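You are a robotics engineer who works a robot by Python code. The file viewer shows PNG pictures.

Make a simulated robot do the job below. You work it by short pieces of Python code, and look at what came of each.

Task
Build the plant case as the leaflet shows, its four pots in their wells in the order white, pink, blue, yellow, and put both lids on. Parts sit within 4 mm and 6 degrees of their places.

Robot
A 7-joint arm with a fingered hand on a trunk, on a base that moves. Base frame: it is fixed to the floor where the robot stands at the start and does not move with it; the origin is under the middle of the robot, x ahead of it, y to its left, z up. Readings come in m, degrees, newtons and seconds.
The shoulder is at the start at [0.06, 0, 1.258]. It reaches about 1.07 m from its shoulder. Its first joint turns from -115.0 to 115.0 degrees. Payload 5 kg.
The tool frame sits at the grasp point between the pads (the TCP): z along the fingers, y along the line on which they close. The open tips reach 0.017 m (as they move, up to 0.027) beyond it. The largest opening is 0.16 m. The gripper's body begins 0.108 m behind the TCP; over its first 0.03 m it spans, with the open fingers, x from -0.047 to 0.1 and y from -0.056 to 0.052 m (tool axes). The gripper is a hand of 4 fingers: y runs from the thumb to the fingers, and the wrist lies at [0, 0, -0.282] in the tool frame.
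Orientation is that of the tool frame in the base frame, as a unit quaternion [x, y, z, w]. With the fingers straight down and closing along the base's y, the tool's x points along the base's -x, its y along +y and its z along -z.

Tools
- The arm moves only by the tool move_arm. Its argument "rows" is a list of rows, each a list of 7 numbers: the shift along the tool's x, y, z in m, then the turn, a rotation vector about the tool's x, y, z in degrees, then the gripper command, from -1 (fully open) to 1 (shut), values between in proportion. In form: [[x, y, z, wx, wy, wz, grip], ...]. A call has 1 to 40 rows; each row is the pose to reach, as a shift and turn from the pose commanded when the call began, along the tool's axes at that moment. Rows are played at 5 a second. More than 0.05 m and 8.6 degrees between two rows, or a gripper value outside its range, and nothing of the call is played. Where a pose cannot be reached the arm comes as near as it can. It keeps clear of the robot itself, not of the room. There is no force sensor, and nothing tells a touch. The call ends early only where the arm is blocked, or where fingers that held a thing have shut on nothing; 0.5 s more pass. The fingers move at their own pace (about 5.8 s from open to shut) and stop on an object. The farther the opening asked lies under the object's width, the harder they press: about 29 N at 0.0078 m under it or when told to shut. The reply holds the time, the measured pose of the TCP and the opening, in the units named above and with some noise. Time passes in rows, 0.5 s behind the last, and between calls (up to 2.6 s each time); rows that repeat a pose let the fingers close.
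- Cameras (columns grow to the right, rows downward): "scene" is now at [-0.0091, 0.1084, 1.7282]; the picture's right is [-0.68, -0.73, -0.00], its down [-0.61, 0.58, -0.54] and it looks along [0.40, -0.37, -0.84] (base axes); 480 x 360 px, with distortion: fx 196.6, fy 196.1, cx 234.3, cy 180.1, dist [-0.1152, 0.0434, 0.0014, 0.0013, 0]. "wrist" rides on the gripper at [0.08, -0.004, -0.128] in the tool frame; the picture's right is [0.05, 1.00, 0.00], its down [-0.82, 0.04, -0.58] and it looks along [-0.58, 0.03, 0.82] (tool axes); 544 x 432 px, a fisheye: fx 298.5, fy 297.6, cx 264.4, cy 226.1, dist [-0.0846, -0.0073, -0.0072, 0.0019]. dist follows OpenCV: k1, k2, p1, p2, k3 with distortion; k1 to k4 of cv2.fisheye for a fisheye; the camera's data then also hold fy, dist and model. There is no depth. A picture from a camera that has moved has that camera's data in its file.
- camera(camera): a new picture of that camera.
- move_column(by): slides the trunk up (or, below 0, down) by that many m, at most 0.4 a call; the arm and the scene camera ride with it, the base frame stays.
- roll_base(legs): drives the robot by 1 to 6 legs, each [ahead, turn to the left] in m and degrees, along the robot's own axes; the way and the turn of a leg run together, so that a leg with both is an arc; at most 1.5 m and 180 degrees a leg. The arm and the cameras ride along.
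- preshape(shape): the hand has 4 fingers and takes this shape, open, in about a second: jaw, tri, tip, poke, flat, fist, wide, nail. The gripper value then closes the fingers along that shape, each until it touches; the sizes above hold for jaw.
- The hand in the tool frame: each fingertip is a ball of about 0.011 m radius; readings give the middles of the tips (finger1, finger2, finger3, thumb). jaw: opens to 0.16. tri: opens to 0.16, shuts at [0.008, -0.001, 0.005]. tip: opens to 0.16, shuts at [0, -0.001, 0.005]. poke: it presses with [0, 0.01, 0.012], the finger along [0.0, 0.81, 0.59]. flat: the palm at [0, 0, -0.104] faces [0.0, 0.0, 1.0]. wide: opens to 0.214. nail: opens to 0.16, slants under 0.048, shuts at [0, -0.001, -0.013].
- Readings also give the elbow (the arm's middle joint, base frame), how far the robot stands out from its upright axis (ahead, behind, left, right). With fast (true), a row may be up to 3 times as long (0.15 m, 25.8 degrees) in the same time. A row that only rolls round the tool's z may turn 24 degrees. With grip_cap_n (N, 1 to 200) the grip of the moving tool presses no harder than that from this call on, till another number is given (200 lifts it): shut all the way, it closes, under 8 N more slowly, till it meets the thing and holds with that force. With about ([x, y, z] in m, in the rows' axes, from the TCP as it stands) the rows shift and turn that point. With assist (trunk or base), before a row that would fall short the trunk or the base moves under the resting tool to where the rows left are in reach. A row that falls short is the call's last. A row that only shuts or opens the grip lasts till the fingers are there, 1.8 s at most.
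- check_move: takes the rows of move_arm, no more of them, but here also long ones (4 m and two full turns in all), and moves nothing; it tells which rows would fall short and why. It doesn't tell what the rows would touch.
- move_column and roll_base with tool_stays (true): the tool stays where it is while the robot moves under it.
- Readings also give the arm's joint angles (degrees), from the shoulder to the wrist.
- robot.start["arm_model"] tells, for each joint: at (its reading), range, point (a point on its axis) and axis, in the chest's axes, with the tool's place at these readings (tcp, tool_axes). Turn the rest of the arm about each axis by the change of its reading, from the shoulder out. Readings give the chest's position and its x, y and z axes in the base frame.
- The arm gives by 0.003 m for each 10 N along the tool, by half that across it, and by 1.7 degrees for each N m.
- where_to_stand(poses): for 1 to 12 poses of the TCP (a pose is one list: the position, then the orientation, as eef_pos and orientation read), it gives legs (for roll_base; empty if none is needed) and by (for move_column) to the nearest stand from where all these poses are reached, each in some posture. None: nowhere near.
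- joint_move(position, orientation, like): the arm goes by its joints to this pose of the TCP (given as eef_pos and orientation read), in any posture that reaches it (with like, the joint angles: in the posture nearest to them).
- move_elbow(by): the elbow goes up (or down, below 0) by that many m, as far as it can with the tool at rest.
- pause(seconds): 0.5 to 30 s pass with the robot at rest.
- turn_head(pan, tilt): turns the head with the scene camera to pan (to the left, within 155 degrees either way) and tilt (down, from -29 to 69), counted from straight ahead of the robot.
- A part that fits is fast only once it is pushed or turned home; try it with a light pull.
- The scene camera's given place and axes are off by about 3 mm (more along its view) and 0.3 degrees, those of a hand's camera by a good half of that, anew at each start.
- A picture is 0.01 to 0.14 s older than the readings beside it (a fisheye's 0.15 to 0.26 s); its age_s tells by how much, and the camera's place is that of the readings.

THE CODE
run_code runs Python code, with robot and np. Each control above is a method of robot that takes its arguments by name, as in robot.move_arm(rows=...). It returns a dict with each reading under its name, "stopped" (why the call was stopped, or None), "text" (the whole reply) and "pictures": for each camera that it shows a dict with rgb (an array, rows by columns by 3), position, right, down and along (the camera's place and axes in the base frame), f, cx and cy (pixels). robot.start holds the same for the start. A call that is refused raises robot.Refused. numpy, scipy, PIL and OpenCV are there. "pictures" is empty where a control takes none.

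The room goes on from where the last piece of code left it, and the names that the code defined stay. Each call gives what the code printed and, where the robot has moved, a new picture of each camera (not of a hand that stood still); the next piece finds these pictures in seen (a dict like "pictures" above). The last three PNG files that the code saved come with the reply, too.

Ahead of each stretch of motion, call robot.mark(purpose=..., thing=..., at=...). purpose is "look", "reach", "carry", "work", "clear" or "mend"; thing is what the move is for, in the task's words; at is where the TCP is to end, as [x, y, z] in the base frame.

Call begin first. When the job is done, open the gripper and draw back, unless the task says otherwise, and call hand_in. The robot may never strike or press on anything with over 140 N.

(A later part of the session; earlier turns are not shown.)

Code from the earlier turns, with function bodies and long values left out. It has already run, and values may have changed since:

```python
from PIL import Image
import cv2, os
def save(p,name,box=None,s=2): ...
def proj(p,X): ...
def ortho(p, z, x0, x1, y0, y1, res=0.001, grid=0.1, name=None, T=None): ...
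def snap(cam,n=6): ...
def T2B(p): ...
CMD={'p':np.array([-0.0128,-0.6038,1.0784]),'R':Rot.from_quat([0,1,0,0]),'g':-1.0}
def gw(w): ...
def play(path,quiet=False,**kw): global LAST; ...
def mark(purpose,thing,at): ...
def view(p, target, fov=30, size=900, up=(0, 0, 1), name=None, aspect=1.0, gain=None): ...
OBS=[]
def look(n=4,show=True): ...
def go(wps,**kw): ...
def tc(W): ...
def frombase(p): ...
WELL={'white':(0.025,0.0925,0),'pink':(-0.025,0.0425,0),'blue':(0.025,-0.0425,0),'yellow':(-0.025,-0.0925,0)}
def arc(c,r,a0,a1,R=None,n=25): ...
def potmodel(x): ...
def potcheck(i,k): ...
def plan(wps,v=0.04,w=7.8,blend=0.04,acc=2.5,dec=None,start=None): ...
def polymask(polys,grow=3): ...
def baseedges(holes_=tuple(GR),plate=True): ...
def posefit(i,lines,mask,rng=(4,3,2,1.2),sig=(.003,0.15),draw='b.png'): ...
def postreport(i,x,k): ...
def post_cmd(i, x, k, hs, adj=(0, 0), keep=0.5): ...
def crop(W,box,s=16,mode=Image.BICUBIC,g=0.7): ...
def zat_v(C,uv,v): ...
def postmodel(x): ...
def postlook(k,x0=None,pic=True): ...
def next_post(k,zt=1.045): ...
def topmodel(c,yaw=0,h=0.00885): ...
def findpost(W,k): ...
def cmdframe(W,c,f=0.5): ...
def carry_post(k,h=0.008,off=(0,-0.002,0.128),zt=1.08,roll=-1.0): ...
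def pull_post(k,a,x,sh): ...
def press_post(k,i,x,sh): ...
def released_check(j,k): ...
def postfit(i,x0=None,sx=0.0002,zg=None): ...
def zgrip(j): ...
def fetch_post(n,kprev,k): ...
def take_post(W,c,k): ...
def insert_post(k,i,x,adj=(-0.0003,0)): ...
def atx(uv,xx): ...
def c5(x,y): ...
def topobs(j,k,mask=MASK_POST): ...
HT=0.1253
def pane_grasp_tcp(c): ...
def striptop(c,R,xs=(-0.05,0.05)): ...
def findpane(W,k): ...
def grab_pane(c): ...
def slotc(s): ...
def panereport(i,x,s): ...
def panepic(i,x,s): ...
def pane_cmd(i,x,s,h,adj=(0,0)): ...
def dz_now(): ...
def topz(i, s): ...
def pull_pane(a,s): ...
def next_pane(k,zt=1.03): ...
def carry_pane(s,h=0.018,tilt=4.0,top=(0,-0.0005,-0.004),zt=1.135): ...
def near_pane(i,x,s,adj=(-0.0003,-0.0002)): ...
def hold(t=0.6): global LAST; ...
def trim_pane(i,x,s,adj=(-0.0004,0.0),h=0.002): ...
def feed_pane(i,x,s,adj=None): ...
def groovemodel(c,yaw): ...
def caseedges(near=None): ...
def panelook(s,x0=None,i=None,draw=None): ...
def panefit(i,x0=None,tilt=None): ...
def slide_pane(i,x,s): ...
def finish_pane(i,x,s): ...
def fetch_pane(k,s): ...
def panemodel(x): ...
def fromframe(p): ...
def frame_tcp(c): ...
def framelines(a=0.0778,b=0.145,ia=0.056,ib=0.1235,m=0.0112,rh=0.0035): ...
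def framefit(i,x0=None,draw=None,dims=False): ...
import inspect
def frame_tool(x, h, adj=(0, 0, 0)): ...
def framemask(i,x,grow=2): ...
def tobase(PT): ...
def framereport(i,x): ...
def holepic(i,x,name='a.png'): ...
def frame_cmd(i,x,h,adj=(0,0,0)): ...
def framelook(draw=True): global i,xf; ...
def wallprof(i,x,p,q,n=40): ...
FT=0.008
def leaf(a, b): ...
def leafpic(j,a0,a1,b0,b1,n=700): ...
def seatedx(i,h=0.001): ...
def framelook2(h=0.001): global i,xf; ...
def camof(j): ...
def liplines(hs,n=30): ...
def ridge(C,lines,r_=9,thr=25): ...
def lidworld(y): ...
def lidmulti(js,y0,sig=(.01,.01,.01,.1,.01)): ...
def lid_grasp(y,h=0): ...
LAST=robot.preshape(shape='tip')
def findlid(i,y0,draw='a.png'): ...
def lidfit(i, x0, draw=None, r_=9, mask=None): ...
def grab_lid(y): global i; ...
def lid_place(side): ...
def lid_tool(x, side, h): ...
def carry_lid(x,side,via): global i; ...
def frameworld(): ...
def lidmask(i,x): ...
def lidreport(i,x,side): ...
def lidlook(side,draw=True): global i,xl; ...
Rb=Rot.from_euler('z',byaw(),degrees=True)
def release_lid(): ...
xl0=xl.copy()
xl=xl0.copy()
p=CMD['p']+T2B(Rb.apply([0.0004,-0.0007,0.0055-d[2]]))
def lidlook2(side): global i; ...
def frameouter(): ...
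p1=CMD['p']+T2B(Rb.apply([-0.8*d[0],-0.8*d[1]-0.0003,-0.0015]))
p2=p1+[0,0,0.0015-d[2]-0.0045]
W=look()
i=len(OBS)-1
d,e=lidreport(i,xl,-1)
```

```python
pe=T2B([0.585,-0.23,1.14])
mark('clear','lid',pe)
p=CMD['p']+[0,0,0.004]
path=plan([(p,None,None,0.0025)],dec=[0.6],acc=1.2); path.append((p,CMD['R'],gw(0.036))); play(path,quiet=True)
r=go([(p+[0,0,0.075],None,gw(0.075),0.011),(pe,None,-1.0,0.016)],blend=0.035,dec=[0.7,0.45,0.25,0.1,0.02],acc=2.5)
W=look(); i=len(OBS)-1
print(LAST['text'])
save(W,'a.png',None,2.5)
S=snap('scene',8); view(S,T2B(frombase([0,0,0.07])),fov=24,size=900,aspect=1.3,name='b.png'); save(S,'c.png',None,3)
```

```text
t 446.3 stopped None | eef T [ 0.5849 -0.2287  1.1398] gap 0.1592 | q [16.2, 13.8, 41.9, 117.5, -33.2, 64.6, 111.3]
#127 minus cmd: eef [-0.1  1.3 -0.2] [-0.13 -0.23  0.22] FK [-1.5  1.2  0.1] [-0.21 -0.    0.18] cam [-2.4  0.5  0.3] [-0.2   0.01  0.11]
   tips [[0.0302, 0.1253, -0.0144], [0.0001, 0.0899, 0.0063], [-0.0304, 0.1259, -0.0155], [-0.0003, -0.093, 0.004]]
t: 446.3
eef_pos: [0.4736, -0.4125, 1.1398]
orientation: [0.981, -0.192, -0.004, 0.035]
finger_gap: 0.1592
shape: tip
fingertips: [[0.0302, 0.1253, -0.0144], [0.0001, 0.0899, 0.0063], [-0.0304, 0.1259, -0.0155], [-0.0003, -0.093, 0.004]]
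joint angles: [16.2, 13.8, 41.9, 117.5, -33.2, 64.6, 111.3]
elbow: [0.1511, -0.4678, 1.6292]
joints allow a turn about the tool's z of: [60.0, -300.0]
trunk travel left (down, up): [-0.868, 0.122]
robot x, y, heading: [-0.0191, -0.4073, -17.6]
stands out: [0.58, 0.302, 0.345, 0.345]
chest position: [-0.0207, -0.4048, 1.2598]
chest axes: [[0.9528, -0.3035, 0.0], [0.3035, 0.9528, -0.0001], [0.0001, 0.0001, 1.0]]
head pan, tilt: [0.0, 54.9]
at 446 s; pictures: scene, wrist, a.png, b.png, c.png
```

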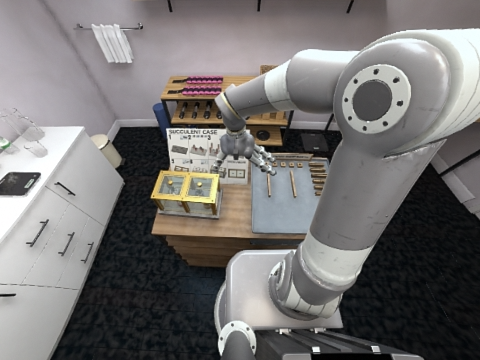

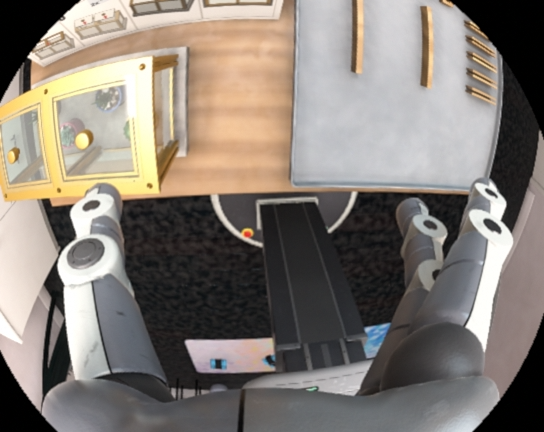

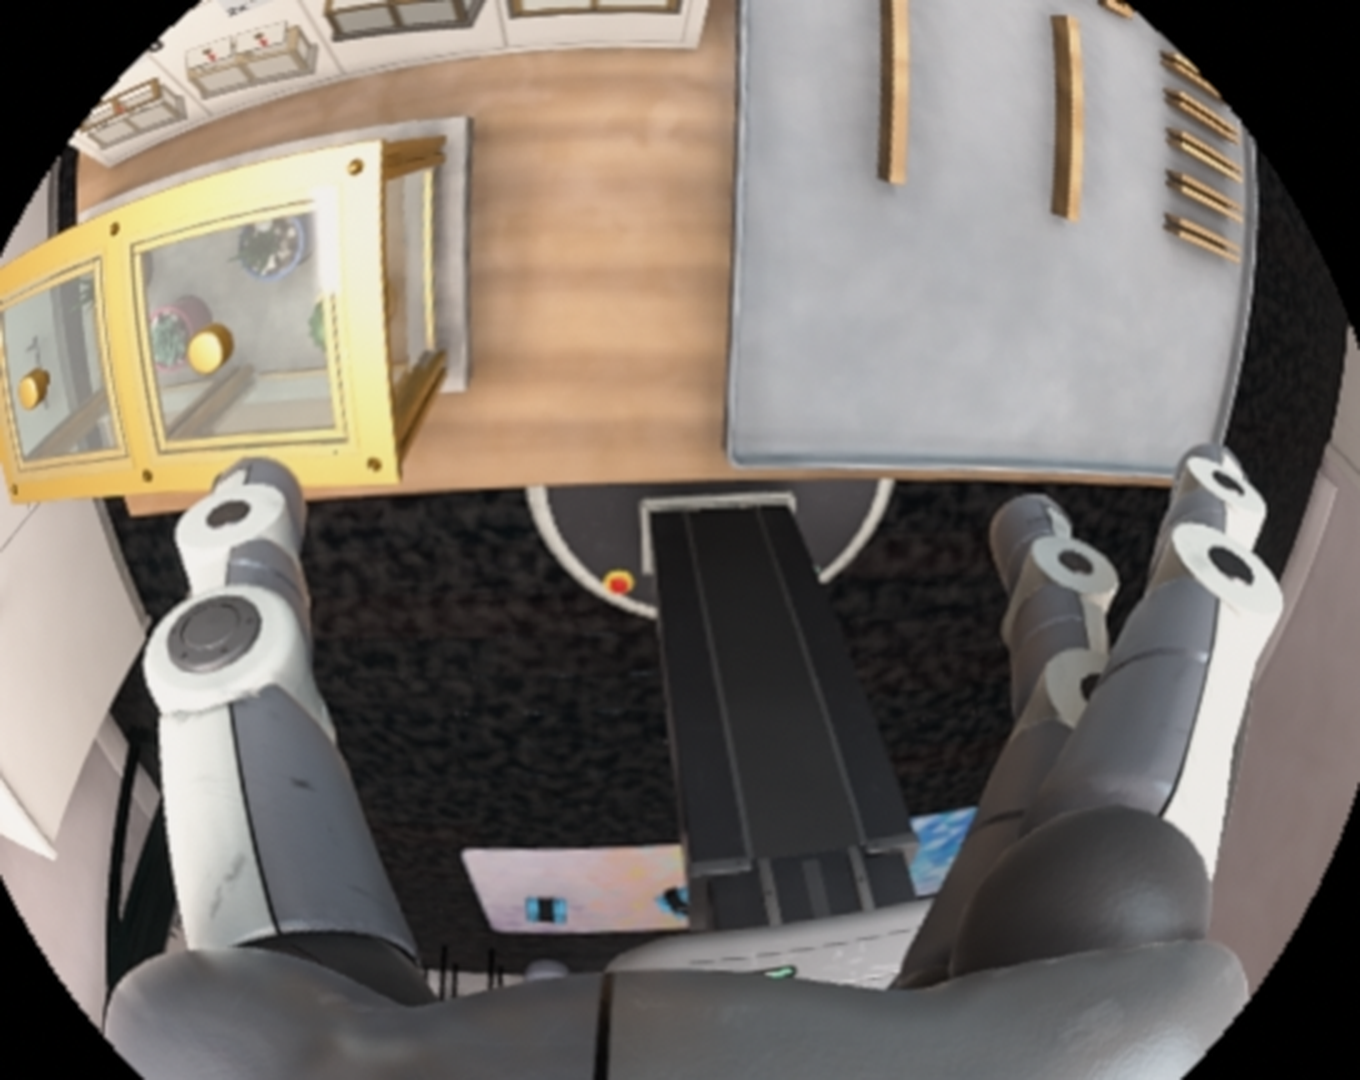

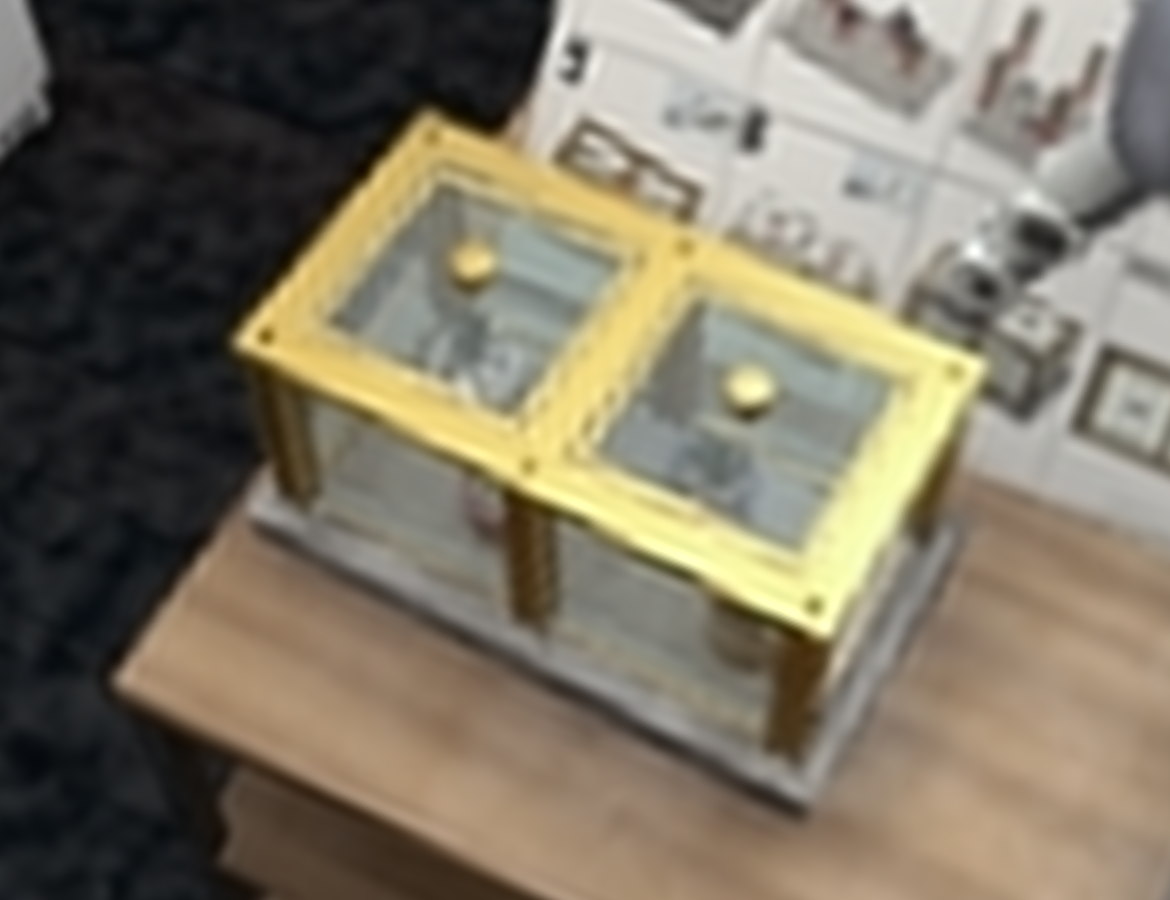

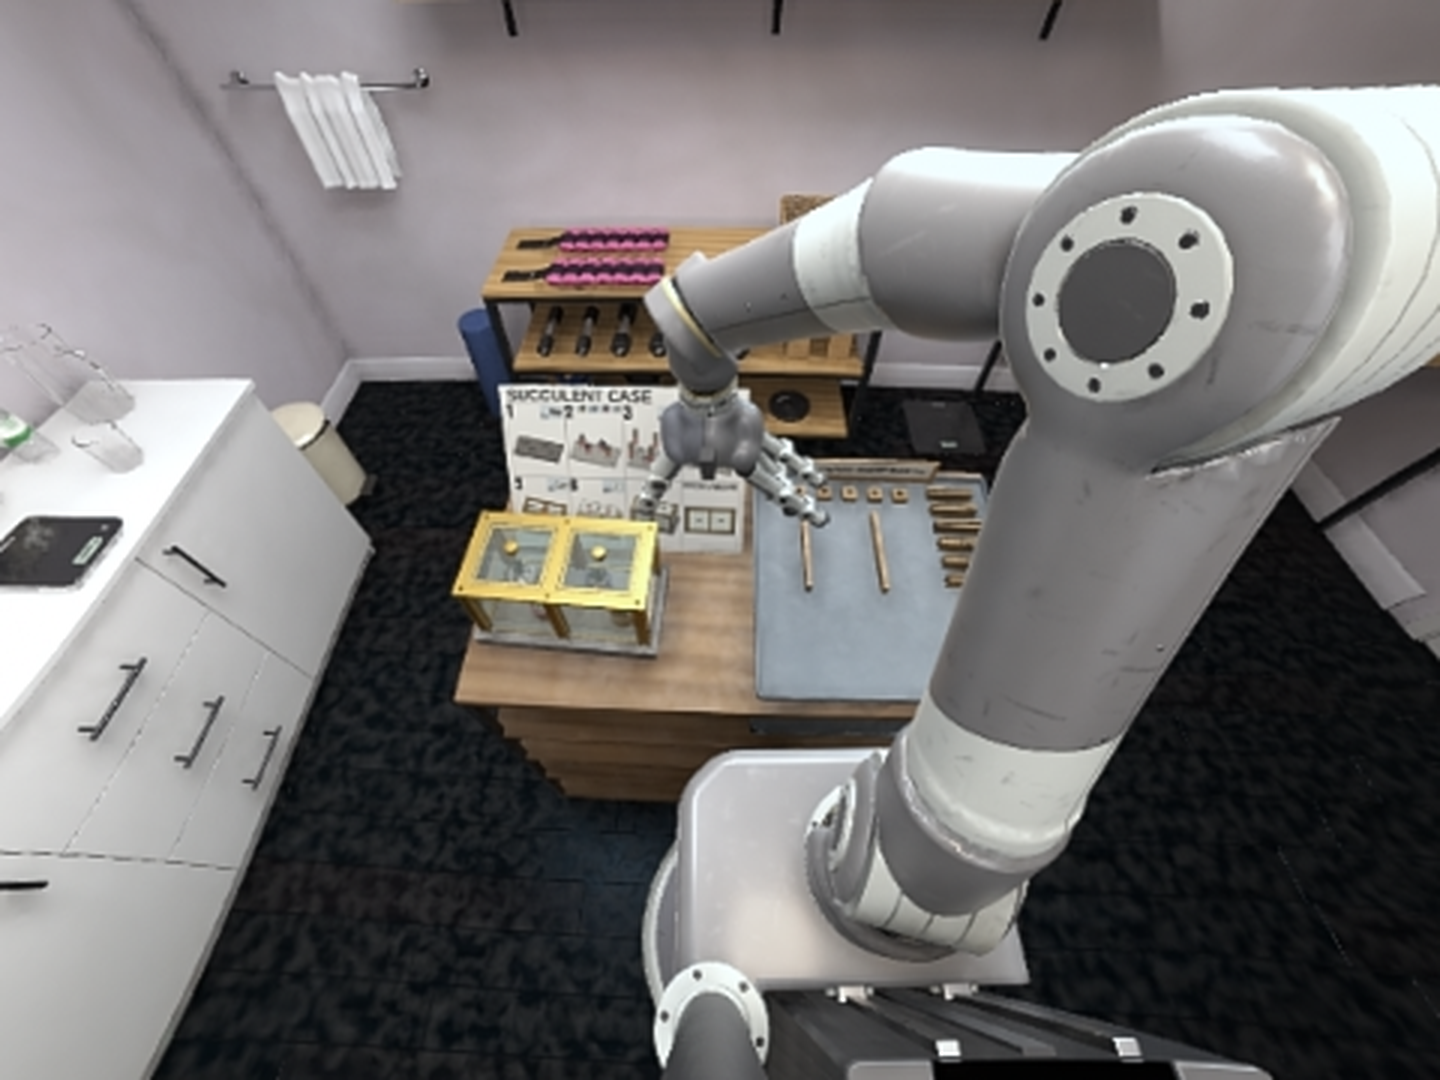

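```python
HM=polymask([[(40,432),(55,250),(68,200),(95,180),(125,190),(135,300),(180,432)]])
posefit(i,frameouter()+[baseedges(())[3]],HM,sig=(.003,0.08),draw=None); C=camof(i)
im=ortho(C,lid_place(1)[2],0.50,0.70,-0.15,0.185,res=0.00025,grid=0,T=T2B)
Image.fromarray(im).save('a.png')
tiles=[]
for j,side in ((i,1),(i,-1),(124,1),(126,1)):
    Cj=camof(j); c=frombase([0,side*0.06735,HT+FT+0.001]); d=np.linalg.norm(T2B(c)-Cj['position'])
    q=view(Cj,T2B(c+[0,0,0.016]),fov=np.degrees(0.05/d),size=350,up=T2B([1,0,0])); t=q['rgb'].copy()
    for z in (0.0238,0.0118):
        for u in proj(q,T2B(arc(c+[0,0,z],0.0095,0,345,n=30))): cv2.circle(t,tuple(int(a) for a in u.round()),1,(255,0,0),-1)
    tiles.append(t)
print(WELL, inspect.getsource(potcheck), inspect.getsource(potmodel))
Image.fromarray(np.hstack(tiles)).save('b.png')
view(camof(37),T2B([0.95,-0.50,0.85]),fov=40,size=400,aspect=3,name='c.png');
```

```text
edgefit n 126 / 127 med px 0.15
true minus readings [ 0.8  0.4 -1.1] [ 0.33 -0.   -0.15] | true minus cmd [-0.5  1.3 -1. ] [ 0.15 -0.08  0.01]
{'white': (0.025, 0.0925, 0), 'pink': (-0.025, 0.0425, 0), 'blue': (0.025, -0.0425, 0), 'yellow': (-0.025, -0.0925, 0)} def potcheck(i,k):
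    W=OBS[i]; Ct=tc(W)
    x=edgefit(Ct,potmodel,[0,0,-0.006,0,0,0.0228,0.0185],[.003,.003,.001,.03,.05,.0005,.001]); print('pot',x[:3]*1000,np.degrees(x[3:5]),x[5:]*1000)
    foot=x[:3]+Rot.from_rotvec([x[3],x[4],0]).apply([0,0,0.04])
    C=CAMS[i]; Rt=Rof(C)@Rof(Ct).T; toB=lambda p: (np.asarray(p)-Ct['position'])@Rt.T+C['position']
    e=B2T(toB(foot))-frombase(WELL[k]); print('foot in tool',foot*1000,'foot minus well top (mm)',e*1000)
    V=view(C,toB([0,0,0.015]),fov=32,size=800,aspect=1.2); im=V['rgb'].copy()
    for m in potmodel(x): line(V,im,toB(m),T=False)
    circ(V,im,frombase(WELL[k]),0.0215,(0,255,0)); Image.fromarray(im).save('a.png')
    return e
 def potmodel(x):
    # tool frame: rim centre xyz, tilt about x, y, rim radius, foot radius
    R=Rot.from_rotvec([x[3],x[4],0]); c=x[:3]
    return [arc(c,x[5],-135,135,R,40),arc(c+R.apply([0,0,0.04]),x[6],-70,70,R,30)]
at 446 s; pictures: a.png, b.png, c.png
```

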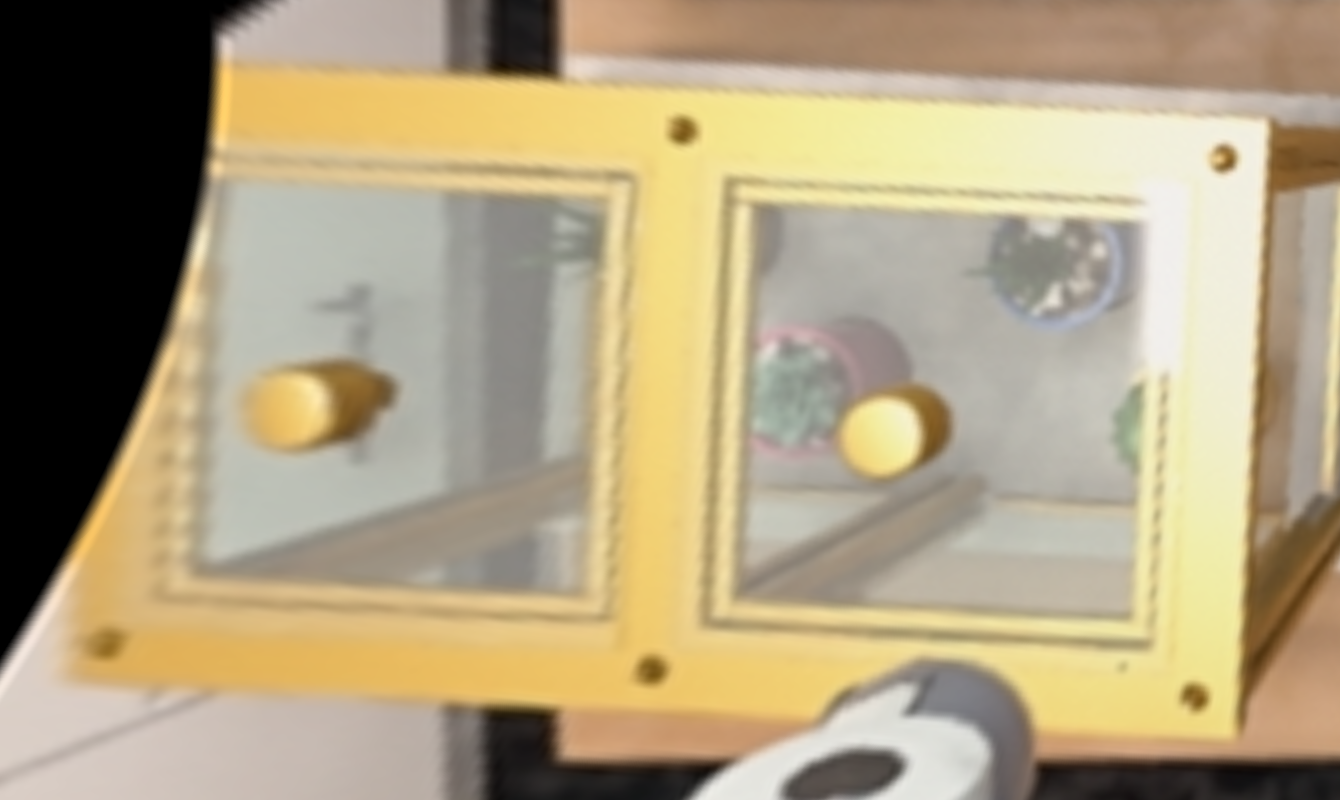

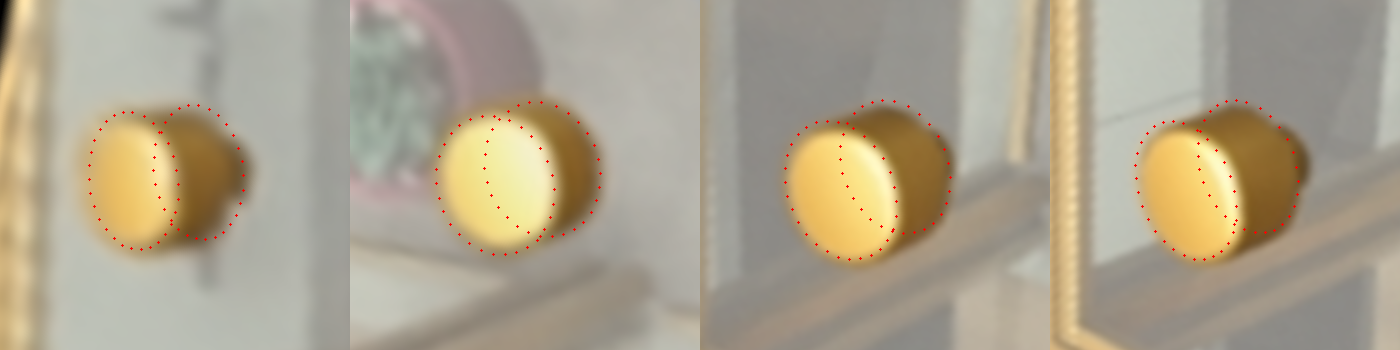

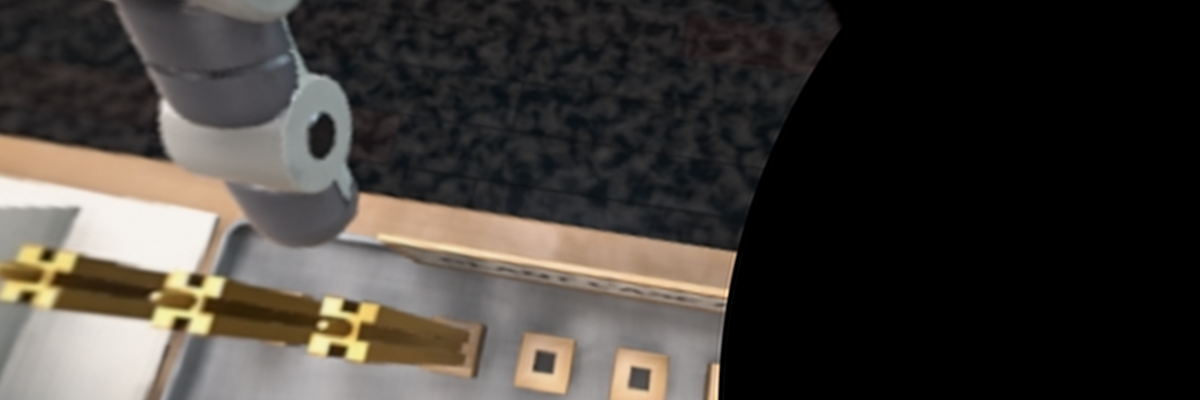

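```python
tiles=[]
for j,k in ((121,'white'),(121,'pink'),(126,'blue'),(126,'yellow')):
    Cj=camof(j); c=frombase(np.array(WELL[k])+[0,0,0.031]); d=np.linalg.norm(T2B(c)-Cj['position'])
    q=view(Cj,T2B(c),fov=np.degrees(0.08/d),size=380,up=T2B([1,0,0])); t=q['rgb'].copy()
    for u in proj(q,T2B(arc(c,0.0228,0,350,n=36))): cv2.circle(t,tuple(int(a) for a in u.round()),1,(255,0,0),-1)
    tiles.append(t)
Image.fromarray(np.hstack(tiles)).save('a.png')
```

```text
at 446 s; pictures: a.png
```

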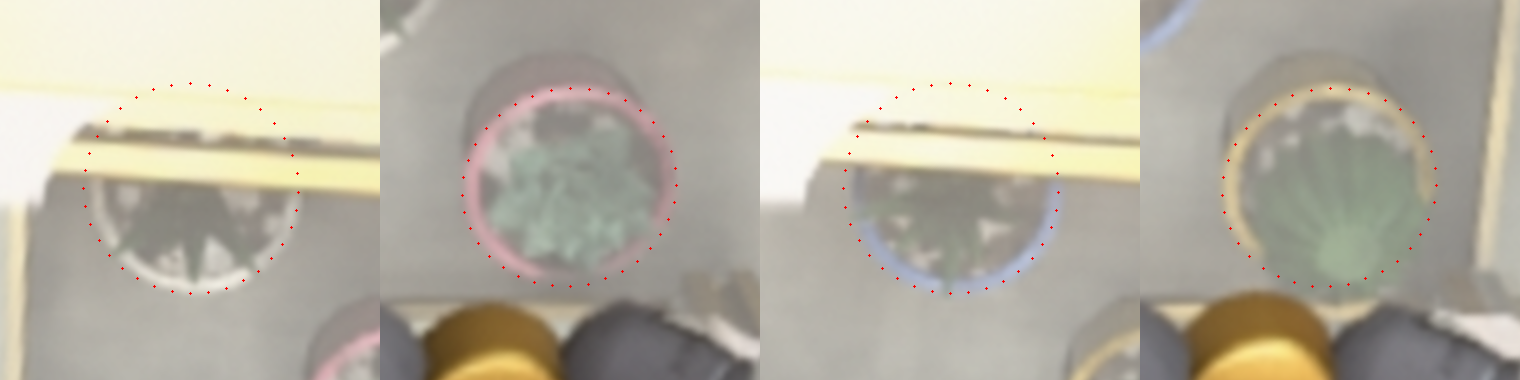

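Request:
hand_in()

```text
Handed in.
```

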